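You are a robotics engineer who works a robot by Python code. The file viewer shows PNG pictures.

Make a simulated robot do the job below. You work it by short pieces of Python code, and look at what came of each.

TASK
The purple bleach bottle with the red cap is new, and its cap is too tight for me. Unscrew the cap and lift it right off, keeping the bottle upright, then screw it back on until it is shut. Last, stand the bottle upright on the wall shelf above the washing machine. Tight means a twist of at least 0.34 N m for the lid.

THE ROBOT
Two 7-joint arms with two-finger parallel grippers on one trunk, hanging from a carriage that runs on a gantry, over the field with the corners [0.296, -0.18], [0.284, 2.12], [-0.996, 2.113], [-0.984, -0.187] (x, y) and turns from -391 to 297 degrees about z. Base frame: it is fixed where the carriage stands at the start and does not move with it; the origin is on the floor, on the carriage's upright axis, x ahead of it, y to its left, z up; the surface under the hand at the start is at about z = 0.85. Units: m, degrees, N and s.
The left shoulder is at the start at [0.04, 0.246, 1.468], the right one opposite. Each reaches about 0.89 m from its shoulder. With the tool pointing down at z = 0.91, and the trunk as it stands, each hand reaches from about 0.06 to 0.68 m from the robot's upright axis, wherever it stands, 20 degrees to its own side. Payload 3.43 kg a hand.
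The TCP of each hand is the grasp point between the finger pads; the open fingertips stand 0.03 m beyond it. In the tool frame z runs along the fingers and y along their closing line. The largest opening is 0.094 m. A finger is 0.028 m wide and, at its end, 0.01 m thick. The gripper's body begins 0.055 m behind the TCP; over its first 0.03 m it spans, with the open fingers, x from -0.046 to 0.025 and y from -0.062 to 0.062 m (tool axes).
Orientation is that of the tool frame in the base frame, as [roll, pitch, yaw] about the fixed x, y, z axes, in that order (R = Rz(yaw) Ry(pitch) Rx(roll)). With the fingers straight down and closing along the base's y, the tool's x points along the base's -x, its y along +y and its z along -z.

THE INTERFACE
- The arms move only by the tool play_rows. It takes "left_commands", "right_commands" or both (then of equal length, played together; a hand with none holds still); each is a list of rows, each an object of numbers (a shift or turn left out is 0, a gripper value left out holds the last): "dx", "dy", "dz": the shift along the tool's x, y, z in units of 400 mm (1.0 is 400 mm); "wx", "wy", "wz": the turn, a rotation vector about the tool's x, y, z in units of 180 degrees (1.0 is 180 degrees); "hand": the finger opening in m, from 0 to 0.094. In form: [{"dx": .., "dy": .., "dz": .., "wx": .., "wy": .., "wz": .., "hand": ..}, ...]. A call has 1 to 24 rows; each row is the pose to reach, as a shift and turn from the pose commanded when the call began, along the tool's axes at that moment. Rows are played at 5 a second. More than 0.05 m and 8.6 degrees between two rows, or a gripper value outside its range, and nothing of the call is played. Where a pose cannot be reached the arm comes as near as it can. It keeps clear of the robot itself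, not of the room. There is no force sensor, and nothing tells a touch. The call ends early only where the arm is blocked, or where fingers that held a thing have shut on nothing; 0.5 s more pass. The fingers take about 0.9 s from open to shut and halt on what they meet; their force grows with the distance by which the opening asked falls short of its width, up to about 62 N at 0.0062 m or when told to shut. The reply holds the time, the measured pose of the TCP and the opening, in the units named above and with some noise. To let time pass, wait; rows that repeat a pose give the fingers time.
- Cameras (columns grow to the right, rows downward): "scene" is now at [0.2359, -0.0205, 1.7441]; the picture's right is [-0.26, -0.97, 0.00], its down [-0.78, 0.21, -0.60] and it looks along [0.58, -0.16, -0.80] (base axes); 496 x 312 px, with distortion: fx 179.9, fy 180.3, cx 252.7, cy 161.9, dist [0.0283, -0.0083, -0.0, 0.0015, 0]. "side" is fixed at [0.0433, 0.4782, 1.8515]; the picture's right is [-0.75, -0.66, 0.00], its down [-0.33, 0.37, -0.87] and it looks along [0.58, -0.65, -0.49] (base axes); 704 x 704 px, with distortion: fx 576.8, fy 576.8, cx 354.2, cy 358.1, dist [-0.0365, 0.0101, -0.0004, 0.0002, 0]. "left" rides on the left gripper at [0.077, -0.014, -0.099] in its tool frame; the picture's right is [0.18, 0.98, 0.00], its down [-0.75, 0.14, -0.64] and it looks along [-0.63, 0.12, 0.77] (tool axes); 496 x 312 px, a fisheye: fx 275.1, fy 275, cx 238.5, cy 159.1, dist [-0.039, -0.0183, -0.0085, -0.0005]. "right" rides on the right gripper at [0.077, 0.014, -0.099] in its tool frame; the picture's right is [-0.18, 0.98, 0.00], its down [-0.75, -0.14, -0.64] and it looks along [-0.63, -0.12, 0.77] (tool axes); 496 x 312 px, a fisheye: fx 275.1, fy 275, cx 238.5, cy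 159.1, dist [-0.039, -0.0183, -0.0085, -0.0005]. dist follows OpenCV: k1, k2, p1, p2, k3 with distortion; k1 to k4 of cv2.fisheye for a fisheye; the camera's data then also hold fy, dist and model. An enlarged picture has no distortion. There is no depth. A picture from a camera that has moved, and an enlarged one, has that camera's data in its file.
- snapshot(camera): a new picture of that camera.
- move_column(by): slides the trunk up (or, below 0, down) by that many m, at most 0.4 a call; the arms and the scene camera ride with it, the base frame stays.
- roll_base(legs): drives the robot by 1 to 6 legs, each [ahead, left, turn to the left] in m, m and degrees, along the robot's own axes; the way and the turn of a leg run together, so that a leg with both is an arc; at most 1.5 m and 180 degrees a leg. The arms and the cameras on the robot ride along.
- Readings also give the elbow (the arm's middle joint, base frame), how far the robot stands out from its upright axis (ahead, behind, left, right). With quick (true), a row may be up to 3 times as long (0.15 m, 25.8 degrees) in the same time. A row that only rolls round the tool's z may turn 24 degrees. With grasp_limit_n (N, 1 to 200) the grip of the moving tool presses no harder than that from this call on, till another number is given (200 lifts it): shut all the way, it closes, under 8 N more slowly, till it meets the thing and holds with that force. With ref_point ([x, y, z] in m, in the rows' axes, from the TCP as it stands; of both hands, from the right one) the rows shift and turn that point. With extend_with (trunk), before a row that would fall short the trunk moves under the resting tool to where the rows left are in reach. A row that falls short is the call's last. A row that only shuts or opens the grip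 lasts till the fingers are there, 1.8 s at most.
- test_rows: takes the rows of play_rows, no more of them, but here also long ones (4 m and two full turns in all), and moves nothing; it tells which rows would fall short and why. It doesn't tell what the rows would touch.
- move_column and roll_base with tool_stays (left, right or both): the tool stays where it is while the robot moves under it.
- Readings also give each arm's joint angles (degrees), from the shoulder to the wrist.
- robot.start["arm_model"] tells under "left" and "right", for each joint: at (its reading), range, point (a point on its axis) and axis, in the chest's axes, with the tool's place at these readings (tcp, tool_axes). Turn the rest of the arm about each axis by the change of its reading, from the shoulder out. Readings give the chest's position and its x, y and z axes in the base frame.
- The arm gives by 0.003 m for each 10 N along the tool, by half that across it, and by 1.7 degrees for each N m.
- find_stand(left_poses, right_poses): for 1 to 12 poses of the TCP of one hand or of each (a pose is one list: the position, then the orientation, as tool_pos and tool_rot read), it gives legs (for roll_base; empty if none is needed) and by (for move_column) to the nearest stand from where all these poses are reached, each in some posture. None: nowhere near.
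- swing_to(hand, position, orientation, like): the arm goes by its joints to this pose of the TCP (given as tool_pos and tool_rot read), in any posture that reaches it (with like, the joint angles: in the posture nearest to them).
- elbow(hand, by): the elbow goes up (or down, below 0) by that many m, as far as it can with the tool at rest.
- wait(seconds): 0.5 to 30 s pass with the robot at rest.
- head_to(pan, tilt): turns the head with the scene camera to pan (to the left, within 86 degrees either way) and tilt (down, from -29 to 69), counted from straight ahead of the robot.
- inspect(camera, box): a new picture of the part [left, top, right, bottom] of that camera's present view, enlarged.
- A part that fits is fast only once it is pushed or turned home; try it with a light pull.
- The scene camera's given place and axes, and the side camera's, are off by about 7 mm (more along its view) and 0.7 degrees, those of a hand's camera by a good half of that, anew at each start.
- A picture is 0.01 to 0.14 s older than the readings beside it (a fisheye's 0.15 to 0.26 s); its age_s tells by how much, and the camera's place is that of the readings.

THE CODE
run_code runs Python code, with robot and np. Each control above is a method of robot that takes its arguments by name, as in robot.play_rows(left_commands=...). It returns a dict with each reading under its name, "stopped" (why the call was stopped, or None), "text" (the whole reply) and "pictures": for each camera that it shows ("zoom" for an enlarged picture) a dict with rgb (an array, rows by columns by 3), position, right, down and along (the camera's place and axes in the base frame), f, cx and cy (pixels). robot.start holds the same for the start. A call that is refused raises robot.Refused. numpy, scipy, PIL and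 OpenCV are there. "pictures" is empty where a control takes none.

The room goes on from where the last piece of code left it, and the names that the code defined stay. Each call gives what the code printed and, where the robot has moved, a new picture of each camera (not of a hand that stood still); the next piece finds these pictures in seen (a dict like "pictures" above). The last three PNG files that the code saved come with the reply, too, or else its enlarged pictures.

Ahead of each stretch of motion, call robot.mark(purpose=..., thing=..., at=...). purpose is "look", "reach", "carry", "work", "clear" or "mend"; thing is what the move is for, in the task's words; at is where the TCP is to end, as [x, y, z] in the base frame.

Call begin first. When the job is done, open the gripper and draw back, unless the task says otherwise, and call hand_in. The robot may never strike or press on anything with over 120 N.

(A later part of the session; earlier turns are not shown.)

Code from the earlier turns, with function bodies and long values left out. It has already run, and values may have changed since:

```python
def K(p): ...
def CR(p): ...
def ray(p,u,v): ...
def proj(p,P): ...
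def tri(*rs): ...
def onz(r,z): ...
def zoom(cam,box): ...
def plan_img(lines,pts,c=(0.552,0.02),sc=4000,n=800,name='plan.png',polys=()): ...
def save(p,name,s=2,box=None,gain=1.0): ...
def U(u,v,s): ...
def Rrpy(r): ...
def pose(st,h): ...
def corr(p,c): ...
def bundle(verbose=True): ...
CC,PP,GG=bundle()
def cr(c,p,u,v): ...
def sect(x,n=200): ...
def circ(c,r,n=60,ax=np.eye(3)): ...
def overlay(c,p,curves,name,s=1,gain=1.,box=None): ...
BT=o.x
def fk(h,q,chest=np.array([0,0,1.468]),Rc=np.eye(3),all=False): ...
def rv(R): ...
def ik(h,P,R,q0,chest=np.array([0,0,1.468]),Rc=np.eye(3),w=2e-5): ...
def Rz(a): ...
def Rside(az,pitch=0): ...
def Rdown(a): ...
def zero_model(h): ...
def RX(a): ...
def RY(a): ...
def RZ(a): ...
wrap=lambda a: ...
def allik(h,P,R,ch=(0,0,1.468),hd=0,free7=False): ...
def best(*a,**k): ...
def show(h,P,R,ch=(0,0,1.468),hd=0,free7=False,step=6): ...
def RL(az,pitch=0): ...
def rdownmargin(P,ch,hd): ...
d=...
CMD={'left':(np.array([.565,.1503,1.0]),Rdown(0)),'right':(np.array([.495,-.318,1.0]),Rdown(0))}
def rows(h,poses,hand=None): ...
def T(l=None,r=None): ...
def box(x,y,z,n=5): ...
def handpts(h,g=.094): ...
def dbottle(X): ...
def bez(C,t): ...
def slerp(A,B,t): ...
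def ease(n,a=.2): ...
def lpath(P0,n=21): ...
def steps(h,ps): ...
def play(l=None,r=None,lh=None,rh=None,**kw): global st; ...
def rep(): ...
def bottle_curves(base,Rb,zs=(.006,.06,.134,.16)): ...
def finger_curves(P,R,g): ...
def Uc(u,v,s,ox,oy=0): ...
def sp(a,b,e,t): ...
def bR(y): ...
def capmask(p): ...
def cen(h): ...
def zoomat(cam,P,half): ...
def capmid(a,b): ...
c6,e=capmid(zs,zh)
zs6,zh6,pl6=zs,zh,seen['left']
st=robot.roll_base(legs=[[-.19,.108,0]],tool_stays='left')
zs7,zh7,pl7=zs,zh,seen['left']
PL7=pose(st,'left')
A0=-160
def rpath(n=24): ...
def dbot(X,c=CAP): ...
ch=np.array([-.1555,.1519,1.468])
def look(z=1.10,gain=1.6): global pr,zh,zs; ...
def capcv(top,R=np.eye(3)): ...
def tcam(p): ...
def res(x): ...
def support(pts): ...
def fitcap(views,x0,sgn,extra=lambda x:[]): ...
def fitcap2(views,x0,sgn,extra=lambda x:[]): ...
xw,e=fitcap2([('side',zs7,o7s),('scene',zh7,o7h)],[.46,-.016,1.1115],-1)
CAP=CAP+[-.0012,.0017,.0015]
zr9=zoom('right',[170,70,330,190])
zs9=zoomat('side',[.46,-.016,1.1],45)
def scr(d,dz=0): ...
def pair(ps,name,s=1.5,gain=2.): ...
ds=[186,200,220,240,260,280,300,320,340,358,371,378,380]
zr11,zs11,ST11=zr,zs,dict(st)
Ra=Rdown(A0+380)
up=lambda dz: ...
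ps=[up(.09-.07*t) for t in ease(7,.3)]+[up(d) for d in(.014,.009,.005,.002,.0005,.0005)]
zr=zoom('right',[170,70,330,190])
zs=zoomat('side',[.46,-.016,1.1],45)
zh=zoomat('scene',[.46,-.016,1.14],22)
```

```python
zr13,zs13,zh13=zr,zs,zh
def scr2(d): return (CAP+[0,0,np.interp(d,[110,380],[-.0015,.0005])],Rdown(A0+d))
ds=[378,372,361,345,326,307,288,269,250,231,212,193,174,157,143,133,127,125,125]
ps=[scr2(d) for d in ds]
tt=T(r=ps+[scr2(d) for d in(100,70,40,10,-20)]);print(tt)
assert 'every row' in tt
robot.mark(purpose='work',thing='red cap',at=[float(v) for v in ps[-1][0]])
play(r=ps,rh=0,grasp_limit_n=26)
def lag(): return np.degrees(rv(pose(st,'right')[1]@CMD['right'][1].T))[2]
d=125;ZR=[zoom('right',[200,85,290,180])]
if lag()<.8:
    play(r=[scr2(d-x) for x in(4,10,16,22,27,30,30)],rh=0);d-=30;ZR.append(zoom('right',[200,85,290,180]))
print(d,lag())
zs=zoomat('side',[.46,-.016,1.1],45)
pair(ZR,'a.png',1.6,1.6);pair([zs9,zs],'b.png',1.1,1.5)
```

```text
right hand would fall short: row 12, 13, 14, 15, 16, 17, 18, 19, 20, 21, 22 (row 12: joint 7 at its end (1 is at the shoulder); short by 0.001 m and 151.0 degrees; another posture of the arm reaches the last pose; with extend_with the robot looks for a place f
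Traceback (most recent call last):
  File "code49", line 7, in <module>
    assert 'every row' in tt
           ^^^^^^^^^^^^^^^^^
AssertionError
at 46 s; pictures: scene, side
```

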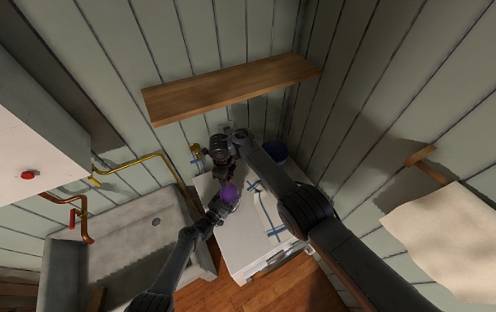

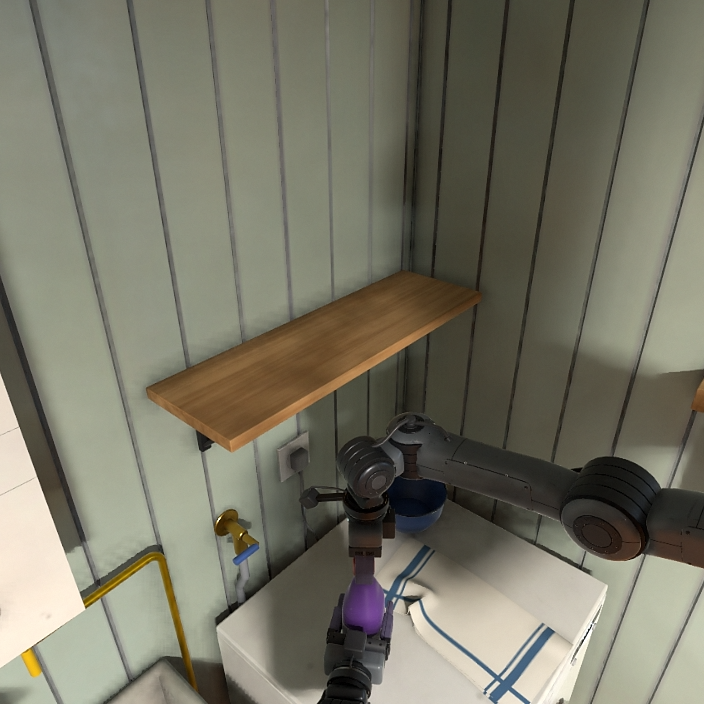

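```python
def rows(h,poses,hand=None):
    P0,R0=CMD[h];out=[];wp=np.zeros(3)
    for i,(P,R) in enumerate(poses):
        d=R0.T@(np.array(P)-P0)/.4;w=rv(R0.T@R)/np.pi;n=np.linalg.norm(w)
        u=w/n if n>1e-9 else wp/max(np.linalg.norm(wp),1e-9)
        w=min([w+2*k*u for k in(0,-1,1)],key=lambda a:np.linalg.norm(a-wp));wp=w
        r=dict(zip(['dx','dy','dz','wx','wy','wz'],map(float,np.r_[d,w])))
        g=hand[i] if isinstance(hand,(list,np.ndarray)) else hand
        if g is not None: r['hand']=float(g)
        out.append(r)
    return out
tt=T(r=ps+[scr2(d) for d in(100,70,40,10,-20)]);print(tt)
assert 'every row' in tt
robot.mark(purpose='work',thing='red cap',at=[float(v) for v in ps[-1][0]])
play(r=ps,rh=0,grasp_limit_n=26)
def lag(): return np.degrees(rv(pose(st,'right')[1]@CMD['right'][1].T))[2]
d=125;ZR=[zoom('right',[200,85,290,180])]
if lag()<.8 and st['stopped'] is None:
    play(r=[scr2(d-x) for x in(4,10,16,22,27,30,30)],rh=0);d-=30;ZR.append(zoom('right',[200,85,290,180]))
print(d,lag())
zs=zoomat('side',[.46,-.016,1.1],45)
pair(ZR,'a.png',1.6,1.6);pair([zs9,zs],'b.png',1.1,1.5)
```

```text
every row is in reach
t 49.8 stopped None chest [-0.1556, 0.1504, 1.4668] {"right joints allow a turn about the tool's z of": [180.0, -270.0]}
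  left [ 0.4589 -0.0153  0.975 ] [-35.3, 89.5, -95.9] gap 0.0737 err mm [-1.1 -0.3  0.8] deg [-0.5   0.05 -0.6 ] q [34.9, -2.5, -24.1, 21.0, -31.2, 37.2, -6.9]
  right [ 0.4587 -0.0142  1.119 ] [180.0, -0.2, 145.4] gap 0.0345 err mm [0.4 0.4 0.4] deg [0.11 0.16 0.4 ] q [50.2, -17.7, -19.5, 46.2, 27.2, -99.6, 19.3]
t 51.3 stopped None chest [-0.1556, 0.1504, 1.4676] {"right joints allow a turn about the tool's z of": [150.0, -300.0]}
  left [ 0.4591 -0.0155  0.975 ] [-136.9, 89.7, 161.8] gap 0.0737 err mm [-0.9 -0.5  0.8] deg [ 0.09  0.29 -1.3 ] q [35.5, -2.4, -24.9, 20.4, -31.6, 37.0, -6.6]
  right [ 0.4568 -0.015   1.1194] [179.6, 0.0, 116.7] gap 0.035 err mm [-1.5 -0.4  0.9] deg [ 0.17 -0.36  1.7 ] q [52.5, -19.4, -20.8, 41.3, 42.9, -97.8, 34.3]
95 1.6999930951302427
at 51 s; pictures: scene, right, left, side, a.png, b.png
```

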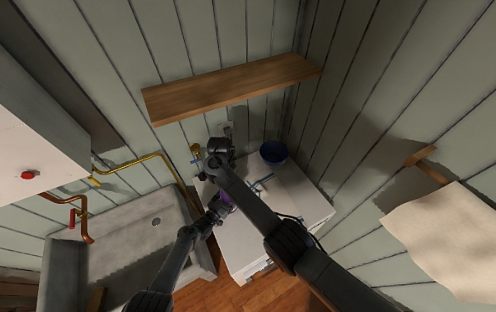

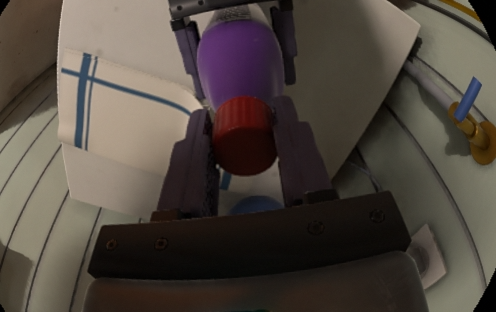

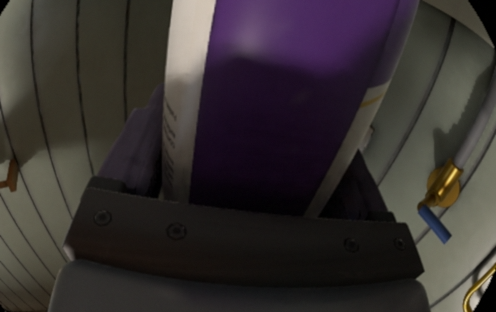

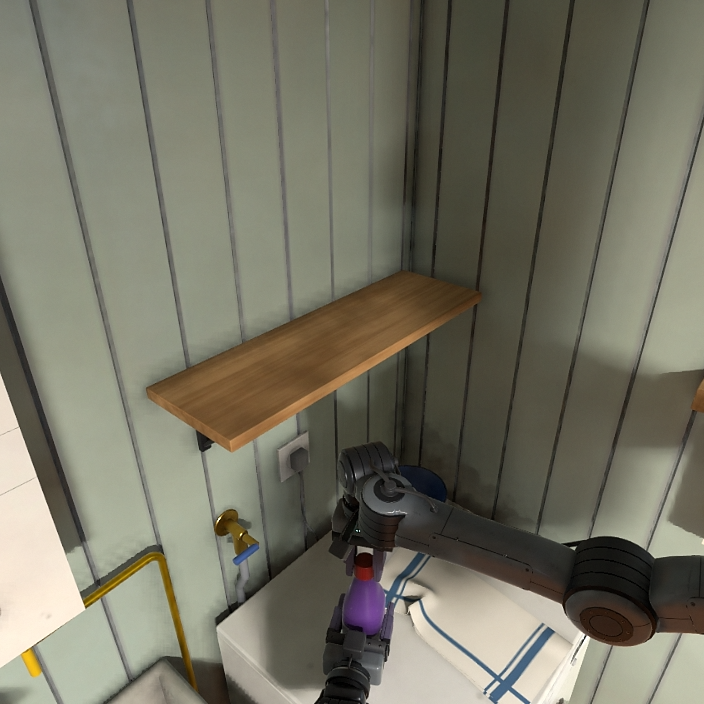

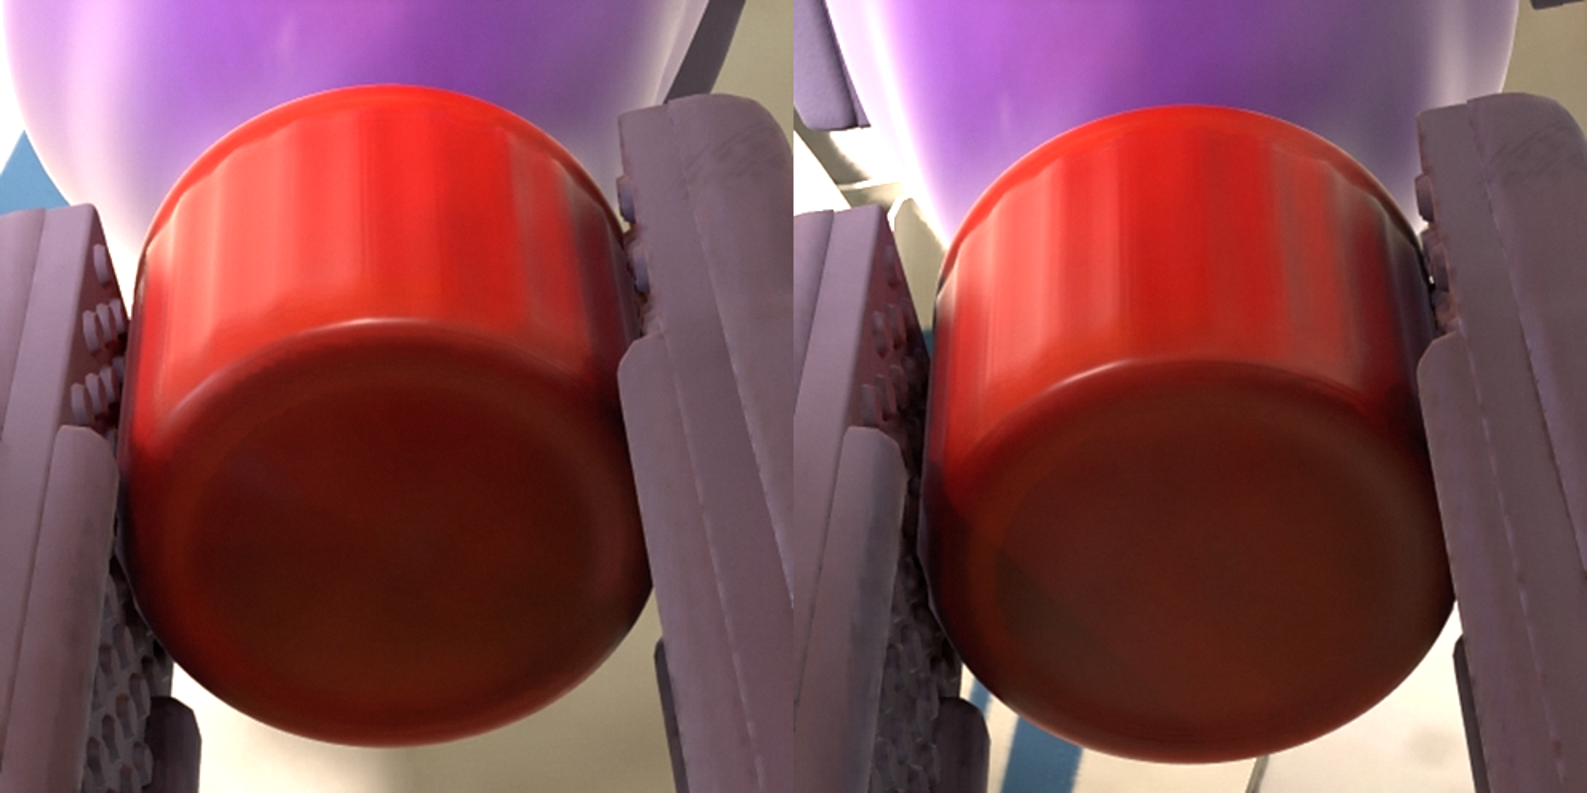

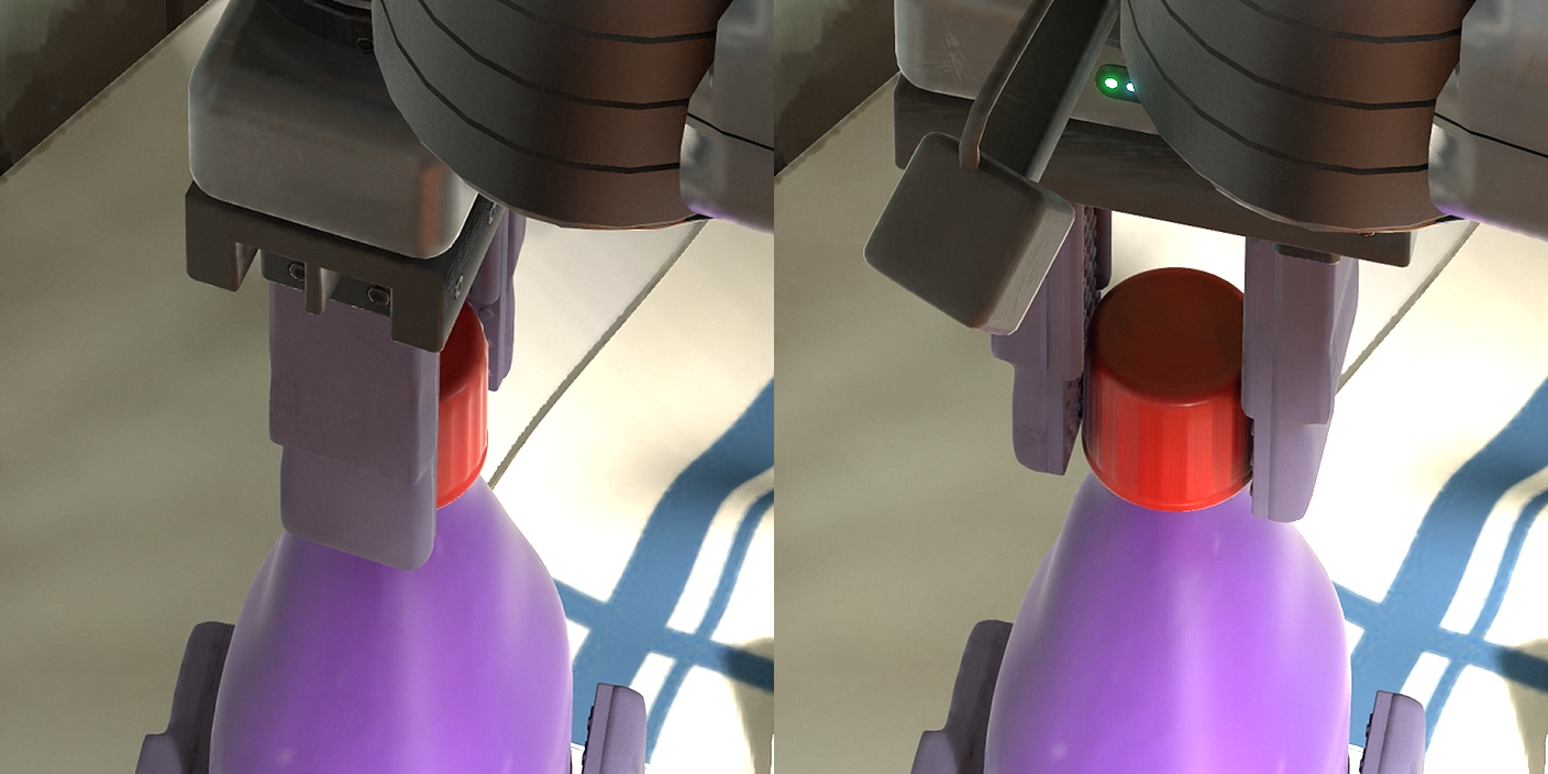

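```python
Pa,Ra=CMD['right'];Pb=np.array([.305,-.15,1.0]);a0=A0+d
ps=[(Pa,Ra)]*2+[(bez([Pa,Pa+[0,0,.06],Pa+[0,-.03,.075],(.42,-.15,1.13),Pb],t),Rdown(a0+(-88-a0)*t)) for t in ease(15,.25)]
for P,R in ps: print(P,round(dbot(P+handpts('right',.06)@R.T,np.array([.4595,-.016])),3))
tt=T(r=ps);print(steps('right',ps),tt);assert 'every row' in tt
robot.mark(purpose='clear',thing='red cap',at=[float(v) for v in Pb])
play(r=ps,rh=.06)
zs=zoomat('side',c6-[0,0,.06],70);zh=zoomat('scene',c6-[0,0,.08],28)
def crop(p,b): return {'rgb':p['rgb'][b[1]:b[3],b[0]:b[2]]}
pair([crop(zs7,(250,130,450,380)),crop(zs,(250,130,450,380))],'a.png',3.5,1.8);pair([crop(zh7,(180,60,320,200)),crop(zh,(180,60,320,200))],'b.png',5,1.8)
```

```text
[ 0.4583 -0.0146  1.1185] 0.012
[ 0.4583 -0.0146  1.1185] 0.012
[ 0.4583 -0.0147  1.1239] 0.011
[ 0.4583 -0.0155  1.1335] 0.011
[ 0.4579 -0.0182  1.1455] 0.01
[ 0.4568 -0.0243  1.1564] 0.016
[ 0.4543 -0.0334  1.1628] 0.021
[ 0.45   -0.0455  1.1643] 0.022
[ 0.4434 -0.0601  1.1608] 0.02
[ 0.4341 -0.0766  1.152 ] 0.024
[ 0.4214 -0.0941  1.1379] 0.039
[ 0.405  -0.1115  1.1183] 0.057
[ 0.3843 -0.1274  1.0931] 0.07
[ 0.3588 -0.1403  1.0625] 0.073
[ 0.3341 -0.1473  1.0334] 0.085
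[ 0.3154 -0.1497  1.0118] 0.102
[ 0.305 -0.15   1.   ] 0.107
(np.float64(0.041899914353403636), np.float64(1.869918699187009)) every row is in reach
t 55.6 stopped None chest [-0.1555, 0.1504, 1.467] {"right joints allow a turn about the tool's z of": [150.0, -310.0]}
  left [ 0.4591 -0.0154  0.9741] [-78.4, 89.5, -138.4] gap 0.0737 err mm [-0.9 -0.4 -0.1] deg [-0.33  0.37 -0.  ] q [34.5, -2.7, -23.1, 21.7, -31.0, 36.1, -7.2]
  right [ 0.304  -0.1518  0.9969] [179.9, -0.3, 92.1] gap 0.0602 err mm [-1.  -1.8 -3.1] deg [ 0.3  -0.09  0.1 ] q [24.3, 2.7, -27.3, 75.1, 67.2, -104.6, 31.6]
at 56 s; pictures: scene, right, left, side, a.png, b.png
```

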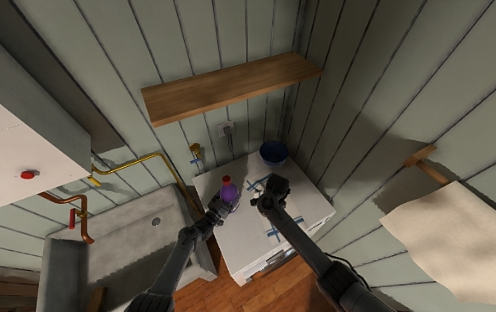

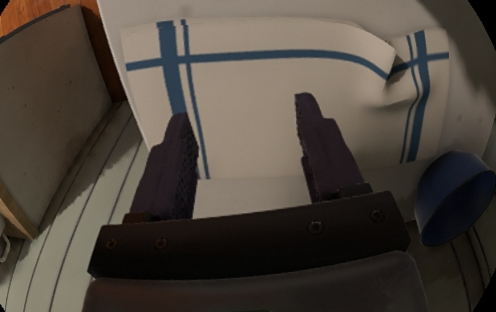

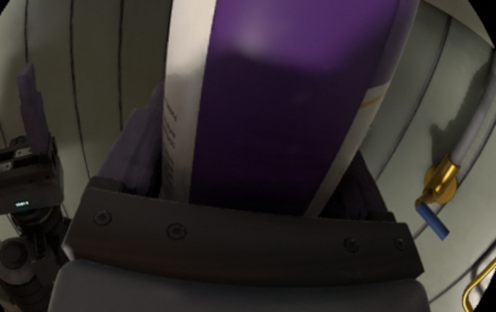

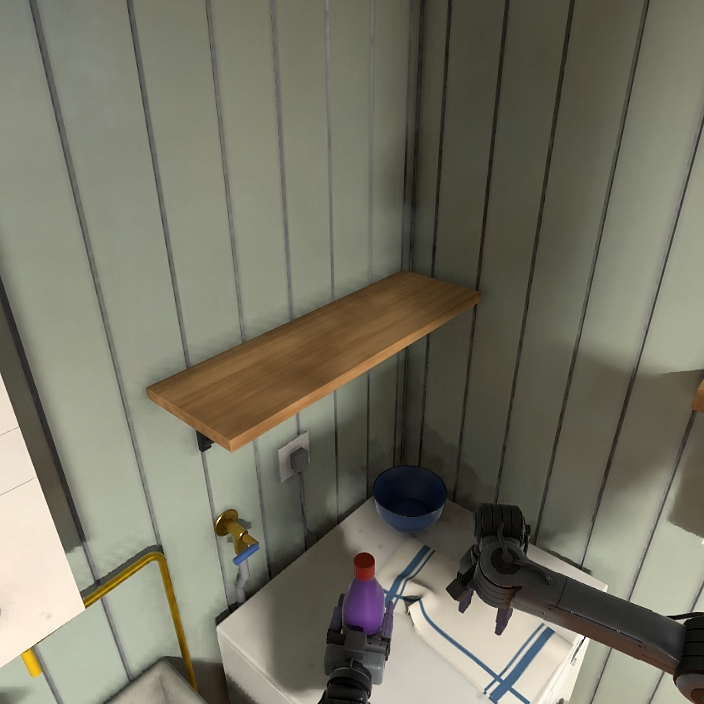

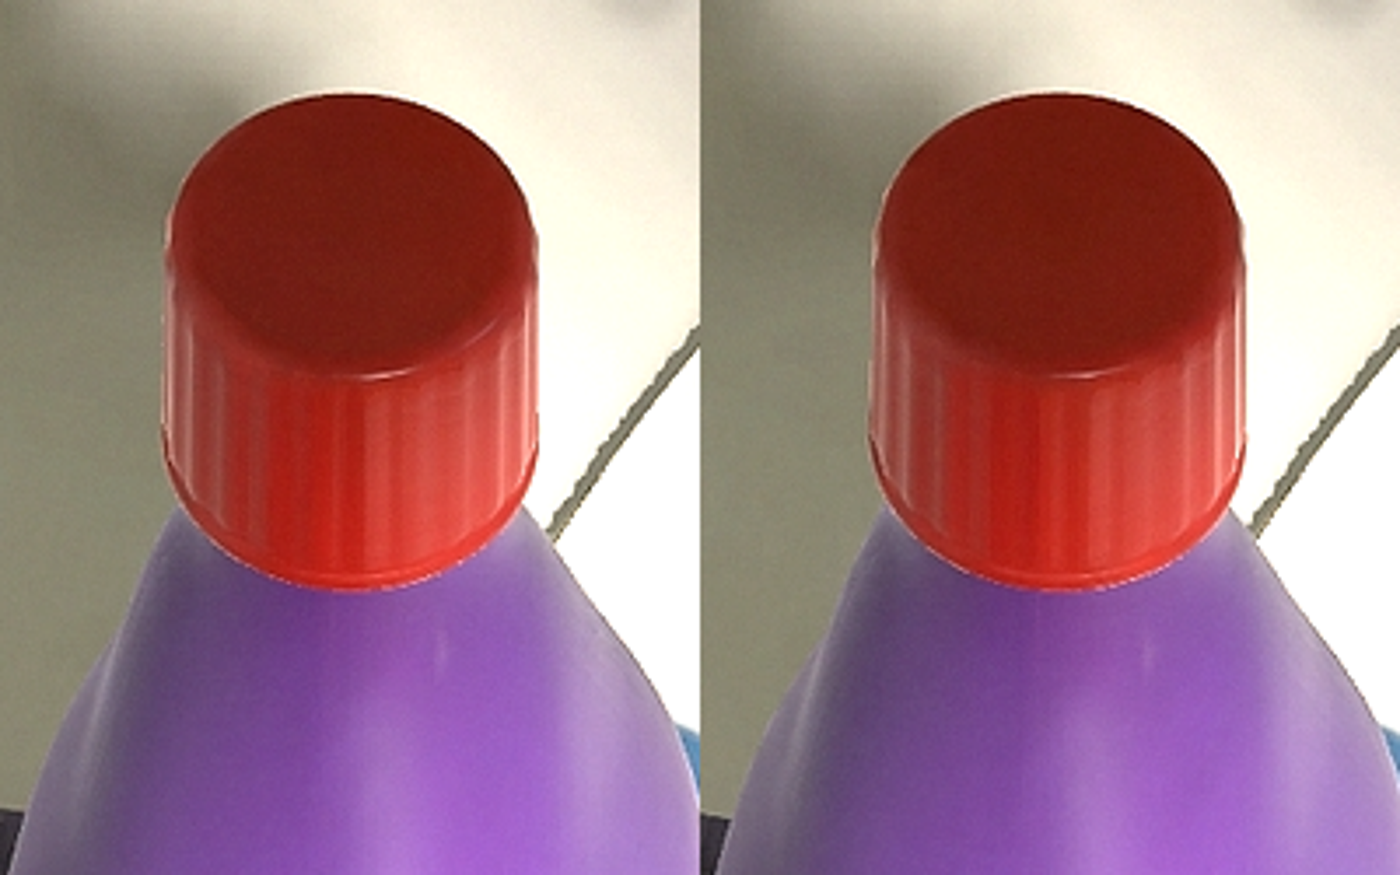

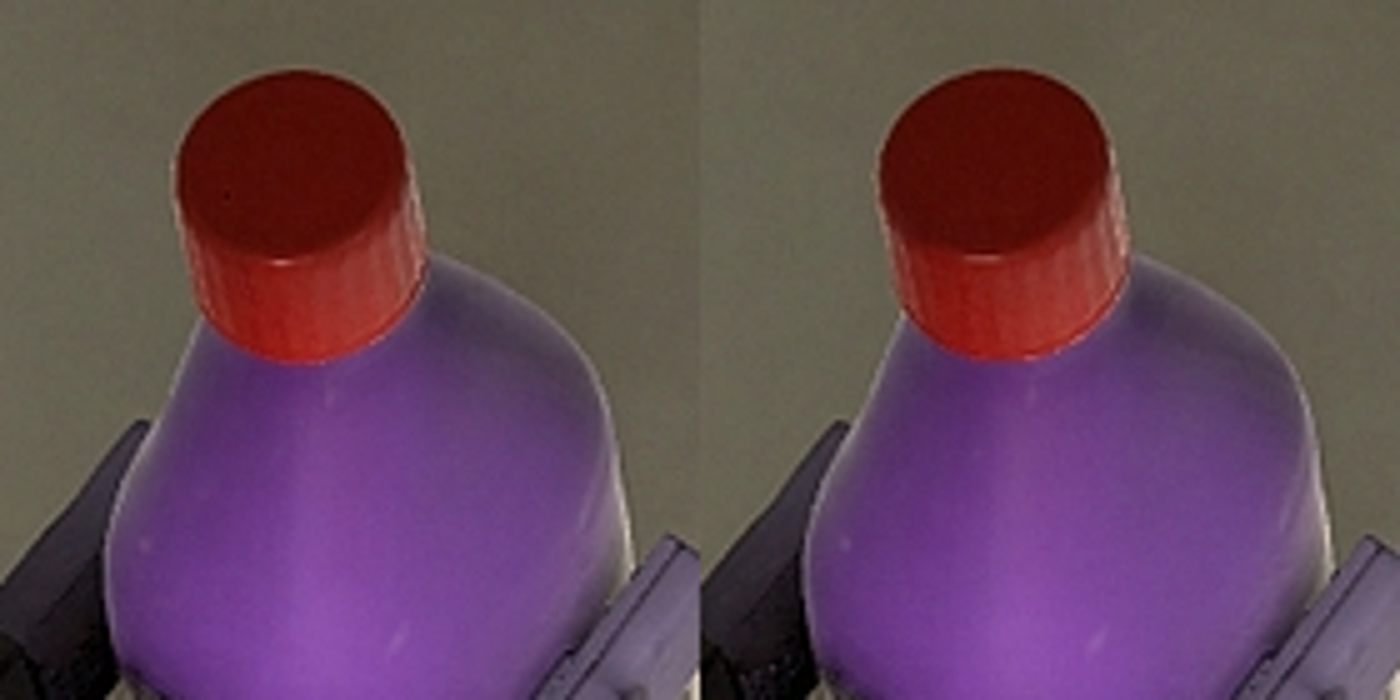

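```python
S14=dict(seen);pl14=seen['left'];PL14=pose(st,'left')
Pa,Ra=CMD['left'];Pb=np.array([.47,-.005,1.566])
ps=[(bez([Pa,Pa+[0,0,.197],Pa+[0,0,.394],Pb],t),RL(-60+10*t**2)) for t in ease(21,.3)];ps+=[ps[-1]]*2
tt=T(l=ps);print(steps('left',ps),tt);assert 'every row' in tt
q=np.array(st['left_joint angles'])
for P,R in ps[::2]:
    q,e=ik('left',P,R,q,ch,Rz(-14.2));print(P,np.round(q),round(e,4),fk('left',q,ch,Rz(-14.2),True)[2][3],(P+handpts('left',.074)@R.T)[:,0].max().round(3))
robot.mark(purpose='carry',thing='purple bleach bottle',at=[.65,-.05,1.527])
play(l=ps,lh=0,grasp_limit_n=200)
pair([pl14,robot.snapshot(camera='left')['pictures']['left']],'a.png',1.5,1.8)
```

```text
(np.float64(0.03601986933209719), np.float64(0.9759558716794806)) every row is in reach
[ 0.46   -0.015   0.9824] [ 31.  -2. -20.  29. -32.  31.  -8.] 0.0 [0.1317 0.3106 1.1932] 0.517
[ 0.46  -0.015  1.016] [ 24.  -1. -17.  46. -32.  21.  -5.] 0.0 [0.1033 0.3278 1.1722] 0.517
[ 0.46   -0.015   1.0723] [ 20.   0. -15.  62. -32.  10.  -0.] 0.0 [0.0794 0.3389 1.1588] 0.517
[ 0.4602 -0.0148  1.1441] [ 17.   0. -13.  77. -33.  -1.   5.] 0.0 [0.0682 0.3422 1.1537] 0.517
[ 0.4607 -0.0143  1.2159] [ 18.  -0. -12.  88. -33. -11.  11.] 0.0 [0.0712 0.3388 1.1553] 0.517
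[ 0.4615 -0.0135  1.2878] [ 21.  -1. -11.  96. -34. -21.  17.] 0.0 [0.0861 0.3304 1.1631] 0.518
[ 0.4628 -0.0122  1.3596] [ 26.  -2. -11. 101. -36. -30.  23.] 0.0 [0.1108 0.3179 1.1784] 0.519
[ 0.4646 -0.0104  1.4316] [ 34.  -4. -10. 103. -39. -39.  29.] 0.0 [0.1426 0.3018 1.2034] 0.521
[ 0.467  -0.008   1.4987] [ 42.  -6.  -8. 103. -43. -46.  35.] 0.0 [0.1744 0.2843 1.2373] 0.523
[ 0.4689 -0.0061  1.5438] [ 48.  -7.  -7. 102. -46. -51.  39.] 0.0 [0.1948 0.272  1.2658] 0.525
[ 0.47  -0.005  1.566] [ 51.  -7.  -6. 101. -47. -53.  41.] 0.0 [0.2041 0.266  1.2815] 0.526
[ 0.47  -0.005  1.566] [ 51.  -7.  -6. 101. -47. -53.  41.] 0.0 [0.2041 0.266  1.2815] 0.526
t 60.5 stopped None chest [-0.1556, 0.1504, 1.4673] {"left joints allow a turn about the tool's z of": [310.0, -30.0]}
  left [ 0.4728 -0.003   1.5665] [-89.5, 89.5, -139.1] gap 0.0737 err mm [2.8 2.  0.5] deg [-0.33  0.38  0.4 ] q [50.7, -9.5, -3.6, 100.8, -47.6, -53.7, 38.4]
  right [ 0.3038 -0.1519  0.9967] [179.9, -0.3, 92.1] gap 0.0602 err mm [-1.2 -1.9 -3.3] deg [ 0.3  -0.09  0.1 ] q [24.3, 2.7, -27.3, 75.1, 67.1, -104.6, 31.6]
at 60 s; pictures: scene, left, side, a.png
```

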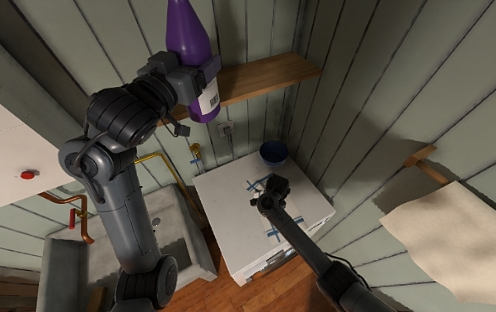

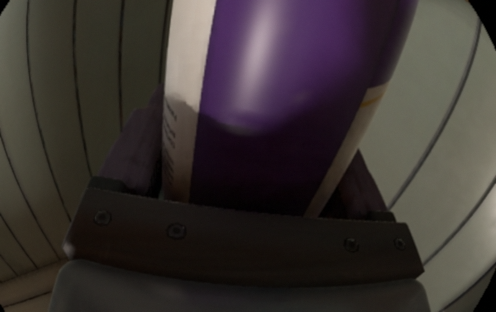

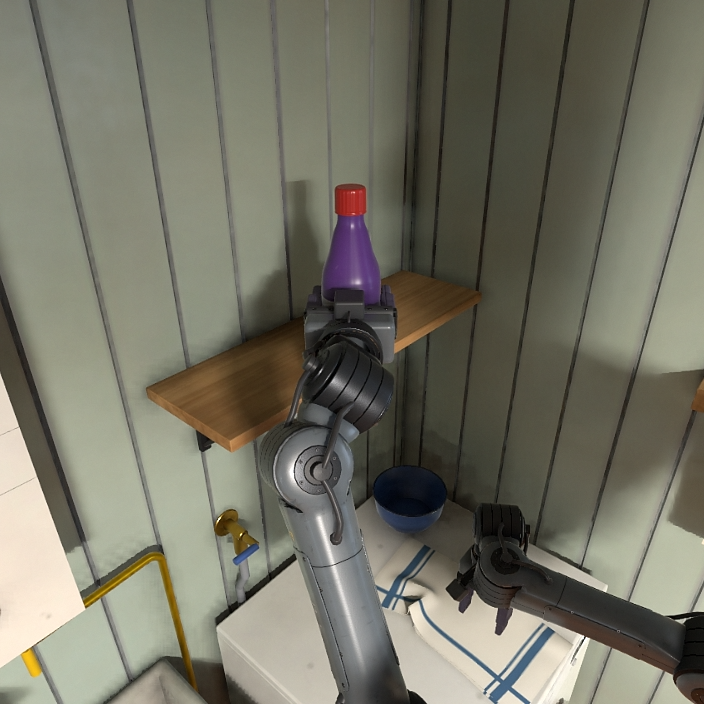

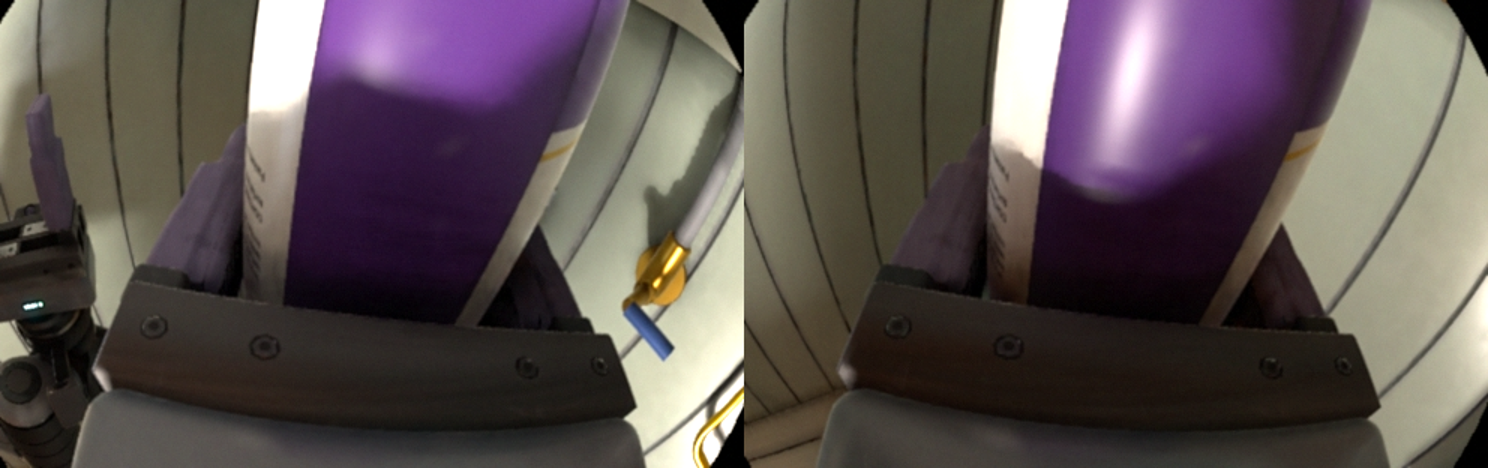

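```python
P,R=pose(st,'left')
zA=zoom('scene',[270,35,340,95]);zB=zoom('side',[320,170,380,230]);zC=zoom('side',[370,550,470,650])
top=P+R@PL14[1].T@(xw[:3]-PL7[0])
overlay('side',zB,[circ(top-[0,0,.001],.017),circ(top-[0,0,.0286],.0178)],'a.png',1.2)
overlay('scene',zA,[[PP['hFR']],[PP['hBR']],[PP['hFL'],PP['hFR'],PP['hBR'],PP['hBL']]],'b.png',2.5,1.6)
pk,e=tri(cr('side',zs6,*U(857,471,1.5)),cr('scene',zh6,*U(924,309,2.5)),cr('scene',zh7,*U(984,438,2.5)));print('peak at edge',pk,e)
pk2,e=tri(cr('side',zs6,*U(924,425,1.5)),cr('scene',zh6,*U(995,287,2.5)),cr('scene',zh7,*U(1059,423,2.5)));print('peak at stripe',pk2,e)
pk3,e=tri(cr('side',zs6,*U(958,404,1.5)),cr('scene',zh6,*U(1032,276,2.5)));print('peak end',pk3,e)
ft,e=tri(cr('side',zs6,*U(845,518,1.5)),cr('scene',zh6,*U(918,318,2.5)),cr('scene',zh7,*U(972,462,2.5)));print('foot far',ft,e)
overlay('side',zC,[[pk],[pk2],[pk3],[ft],[pk,[*pk[:2],.847]],[pk2,[*pk2[:2],.847]]],'c.png',1.4)
```

```text
peak at edge [ 0.4529 -0.1445  0.8769] [0.0003636928979891052, 0.0008678178736670246, 0.0006115332735998031]
peak at stripe [ 0.4482 -0.1761  0.8706] [0.0006798081052870093, 0.0005415161898093173, 0.0011989688000418291]
peak end [ 0.4465 -0.1939  0.866 ] [0.000359283362305166, 0.0003592833623052983]
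foot far [ 0.4559 -0.1418  0.8544] [0.0013852084216589352, 0.001458445222300242, 0.00023724046433259557]
at 60 s; pictures: a.png, b.png, c.png
```

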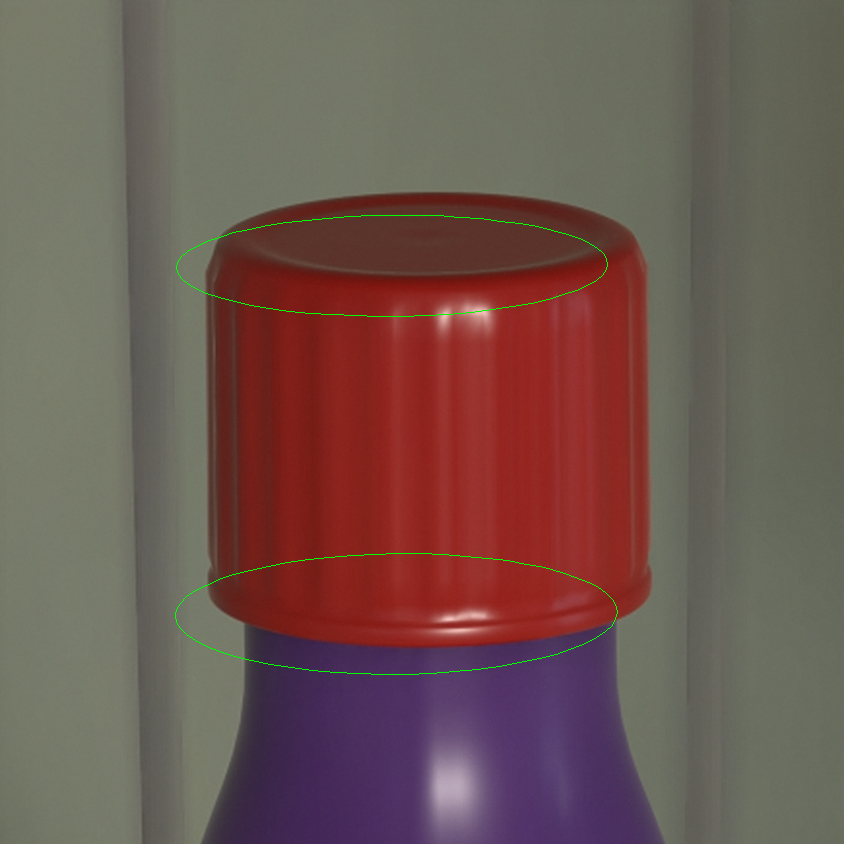

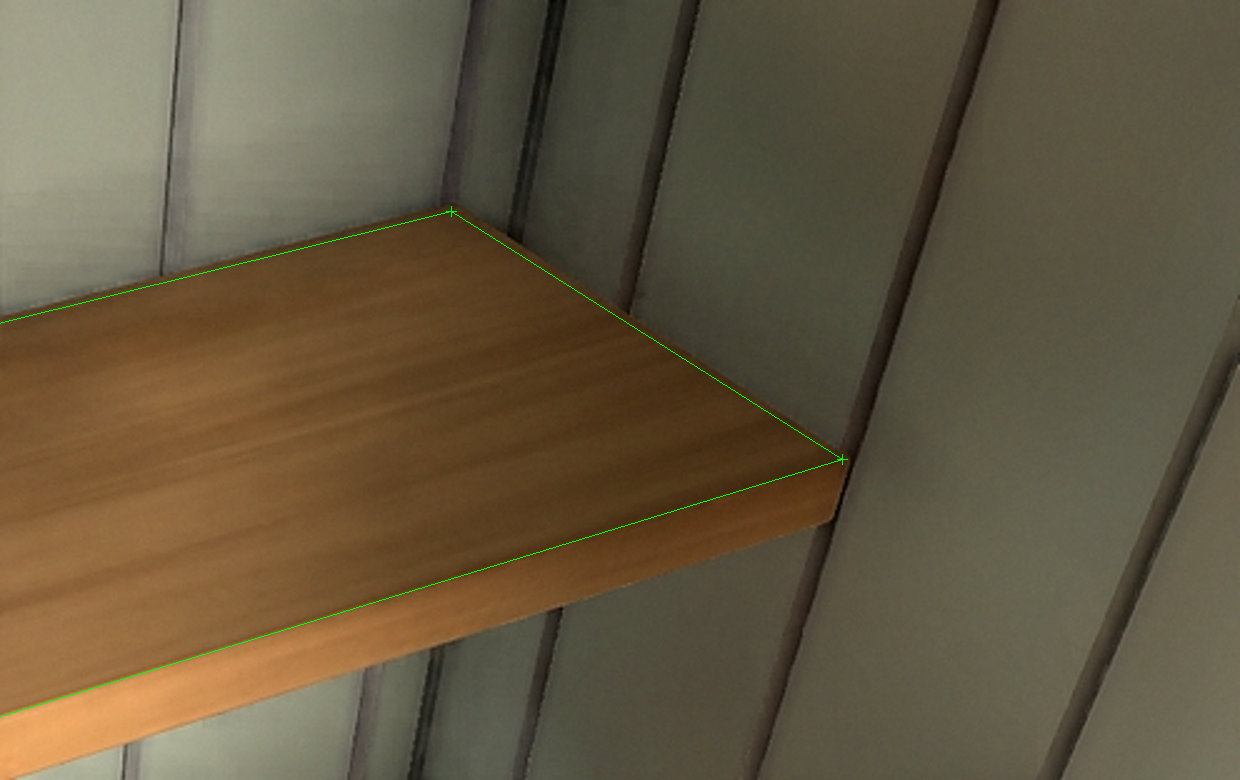

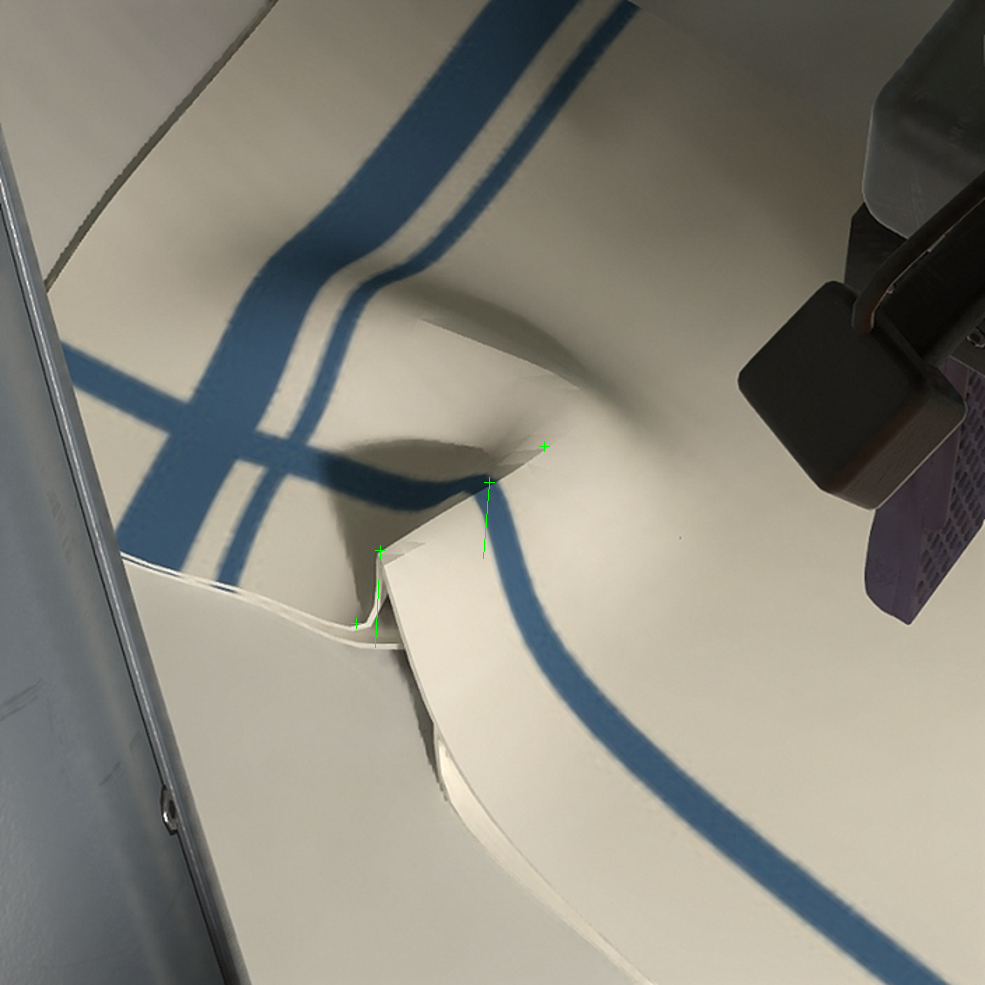

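```python
robot.mark(purpose='carry',thing='purple bleach bottle',at=[.65,-.047,1.527])
b0=np.array(st['robot x, y, heading'])
st=robot.roll_base(legs=[[.17,0,0]]);print(st['text'])
b1=np.array(st['robot x, y, heading']);Rd=Rz(b1[2]-b0[2])
for h in CMD: CMD[h]=(Rd@(CMD[h][0]-[*b0[:2],0])+[*b1[:2],0],Rd@CMD[h][1])
rep()
pair([pl14,robot.snapshot(camera='left')['pictures']['left']],'a.png',1.5,1.8)
P,R=pose(st,'left');zh=zoomat('scene',P-[0,0,.13],40)
foot=lambda P,z,az:np.c_[sect([P[0],P[1],BT[2],BT[3],np.radians(az+90),BT[5]]),np.full(200,z)]
overlay('scene',zh,[foot(P,P[2]-.124,-50),foot(P,1.3986,-50)],'b.png',2.5,1.6)
```

```text
t: 62.1
left_tool_pos: [0.6376, -0.0445, 1.5647]
left_tool_rot: [-89.9, 89.5, -139.9]
left_finger_gap: 0.0737
left_joint angles: [50.6, -9.5, -3.6, 100.9, -47.7, -53.6, 38.4]
left_elbow: [0.3625, 0.2134, 1.2791]
right_tool_pos: [0.4695, -0.1931, 0.9982]
right_tool_rot: [-180.0, -0.3, 92.1]
right_finger_gap: 0.0602
right_joint angles: [24.3, 2.7, -27.3, 75.1, 67.1, -104.6, 31.6]
right_elbow: [0.1491, -0.1815, 1.1719]
trunk travel left (down, up): [-0.781, 0.0]
robot x, y, heading: [0.0092, 0.1101, -14.5]
stands out: [0.699, 0.094, 0.312, 0.319]
chest position: [0.0081, 0.1092, 1.4685]
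chest axes: [[0.9696, -0.2446, -0.0003], [0.2446, 0.9696, 0.0], [0.0003, -0.0001, 1.0]]
head pan, tilt: [-15.1, 53.4]
t 62.1 stopped None chest [0.0081, 0.1092, 1.4685] {}
  left [ 0.6376 -0.0445  1.5647] [-89.9, 89.5, -139.9] gap 0.0737 err mm [ 3.5  4.4 -1.3] deg [-0.32  0.38  0.2 ] q [50.6, -9.5, -3.6, 100.9, -47.7, -53.6, 38.4]
  right [ 0.4695 -0.1931  0.9982] [-180.0, -0.3, 92.1] gap 0.0602 err mm [ 0.9  0.2 -1.8] deg [0.3  0.01 0.3 ] q [24.3, 2.7, -27.3, 75.1, 67.1, -104.6, 31.6]
at 62 s; pictures: scene, right, left, side, a.png, b.png
```

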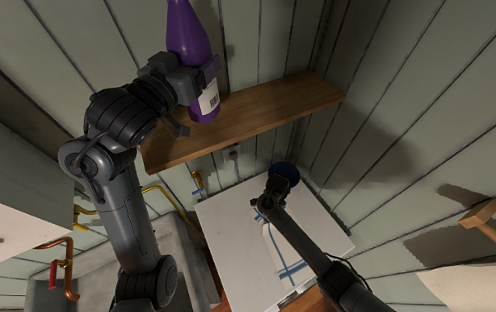

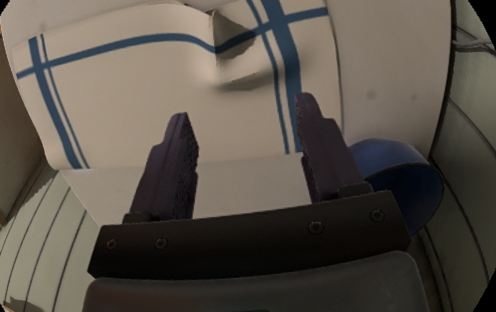

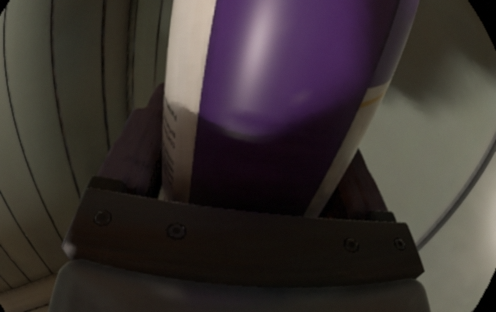

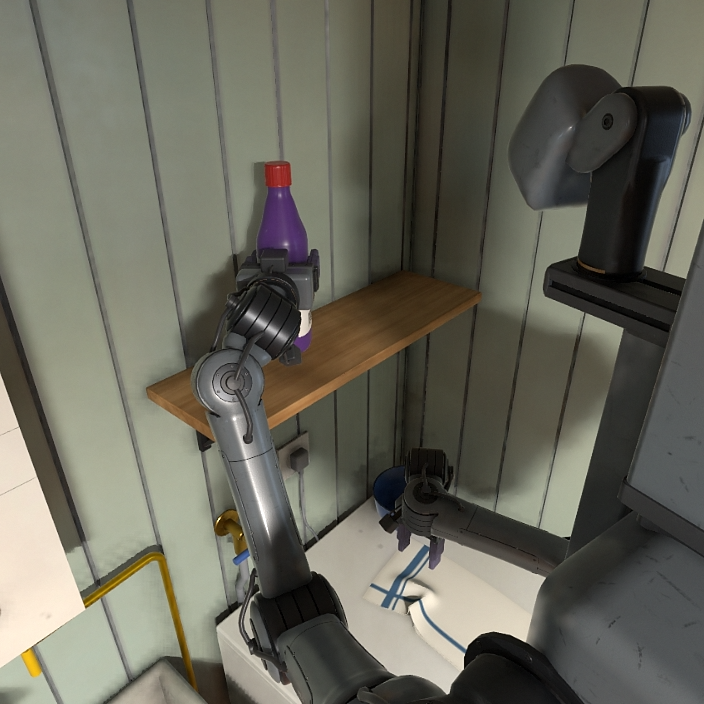

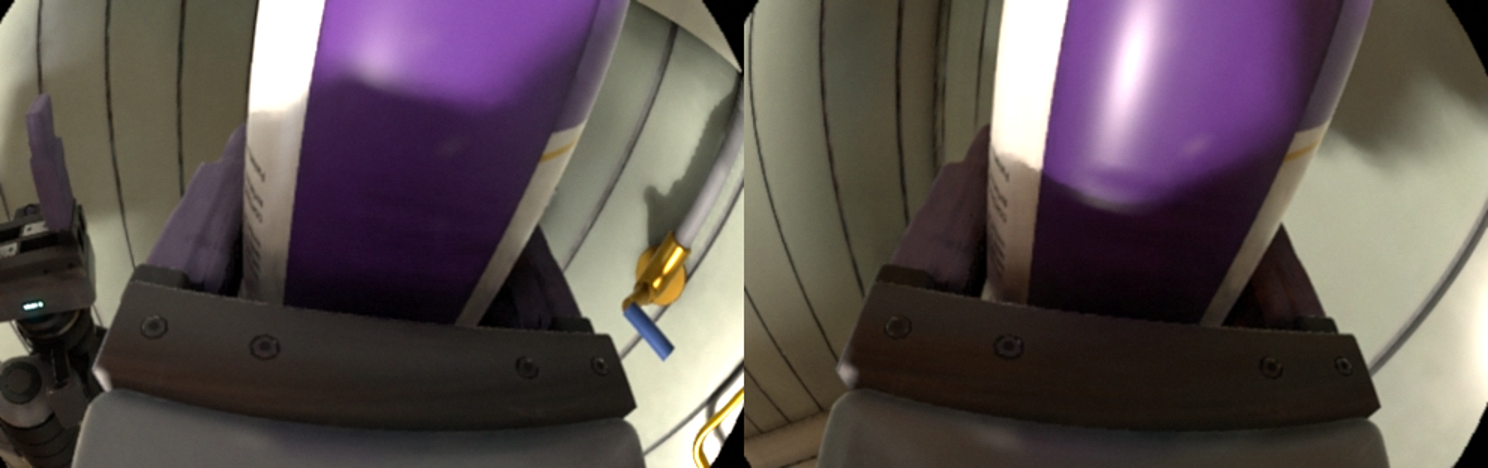

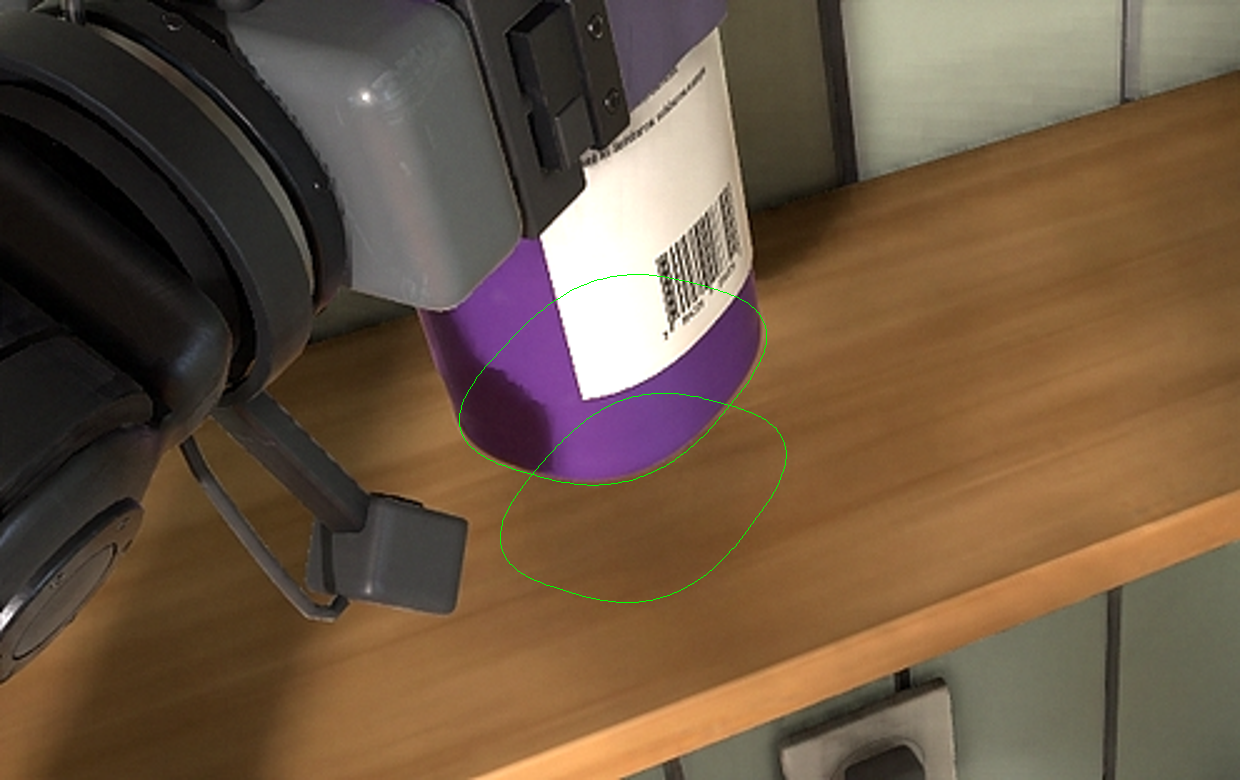

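```python
Pa,Ra=CMD['left'];Pb=np.array([.649,-.053,1.5245])
ps=[(bez([Pa,Pb+[0,0,.04],Pb+[0,0,.02],Pb+[0,0,.006]],t),Ra) for t in ease(6,.35)]+[(Pb+[0,0,dz],Ra) for dz in(.004,.002,0,0)]
robot.mark(purpose='carry',thing='purple bleach bottle',at=[float(v) for v in Pb])
play(l=ps,lh=0)
P,R=pose(st,'left');zh=zoomat('scene',P-[0,0,.11],35);zs=zoomat('side',P+[0,0,.0],110)
overlay('scene',zh,[foot(P,1.3986,-50)],'b.png',2.5,1.6);save(zs,'a.png',1.4)
for L_ in(.1,.13,.16):print(L_,T(l=[(Pb-Ra[:,2]*L_+[0,0,.01],Ra)]))
```

```text
t 64.2 stopped None chest [0.0086, 0.109, 1.4685] {"left joints allow a turn about the tool's z of": [300.0, -30.0]}
  left [ 0.653  -0.0478  1.526 ] [-72.7, 89.6, -122.7] gap 0.0737 err mm [4.  5.2 1.5] deg [-0.34  0.22  0.2 ] q [45.9, -7.5, -5.9, 99.8, -41.7, -48.4, 33.2]
  right [ 0.4698 -0.1939  0.9967] [179.9, -0.3, 92.1] gap 0.0602 err mm [ 1.2 -0.6 -3.3] deg [ 0.3  -0.09  0.3 ] q [24.3, 2.7, -27.3, 75.1, 67.1, -104.6, 31.6]
0.1 every row is in reach
0.13 every row is in reach
0.16 every row is in reach
at 64 s; pictures: scene, left, side, b.png, a.png
```

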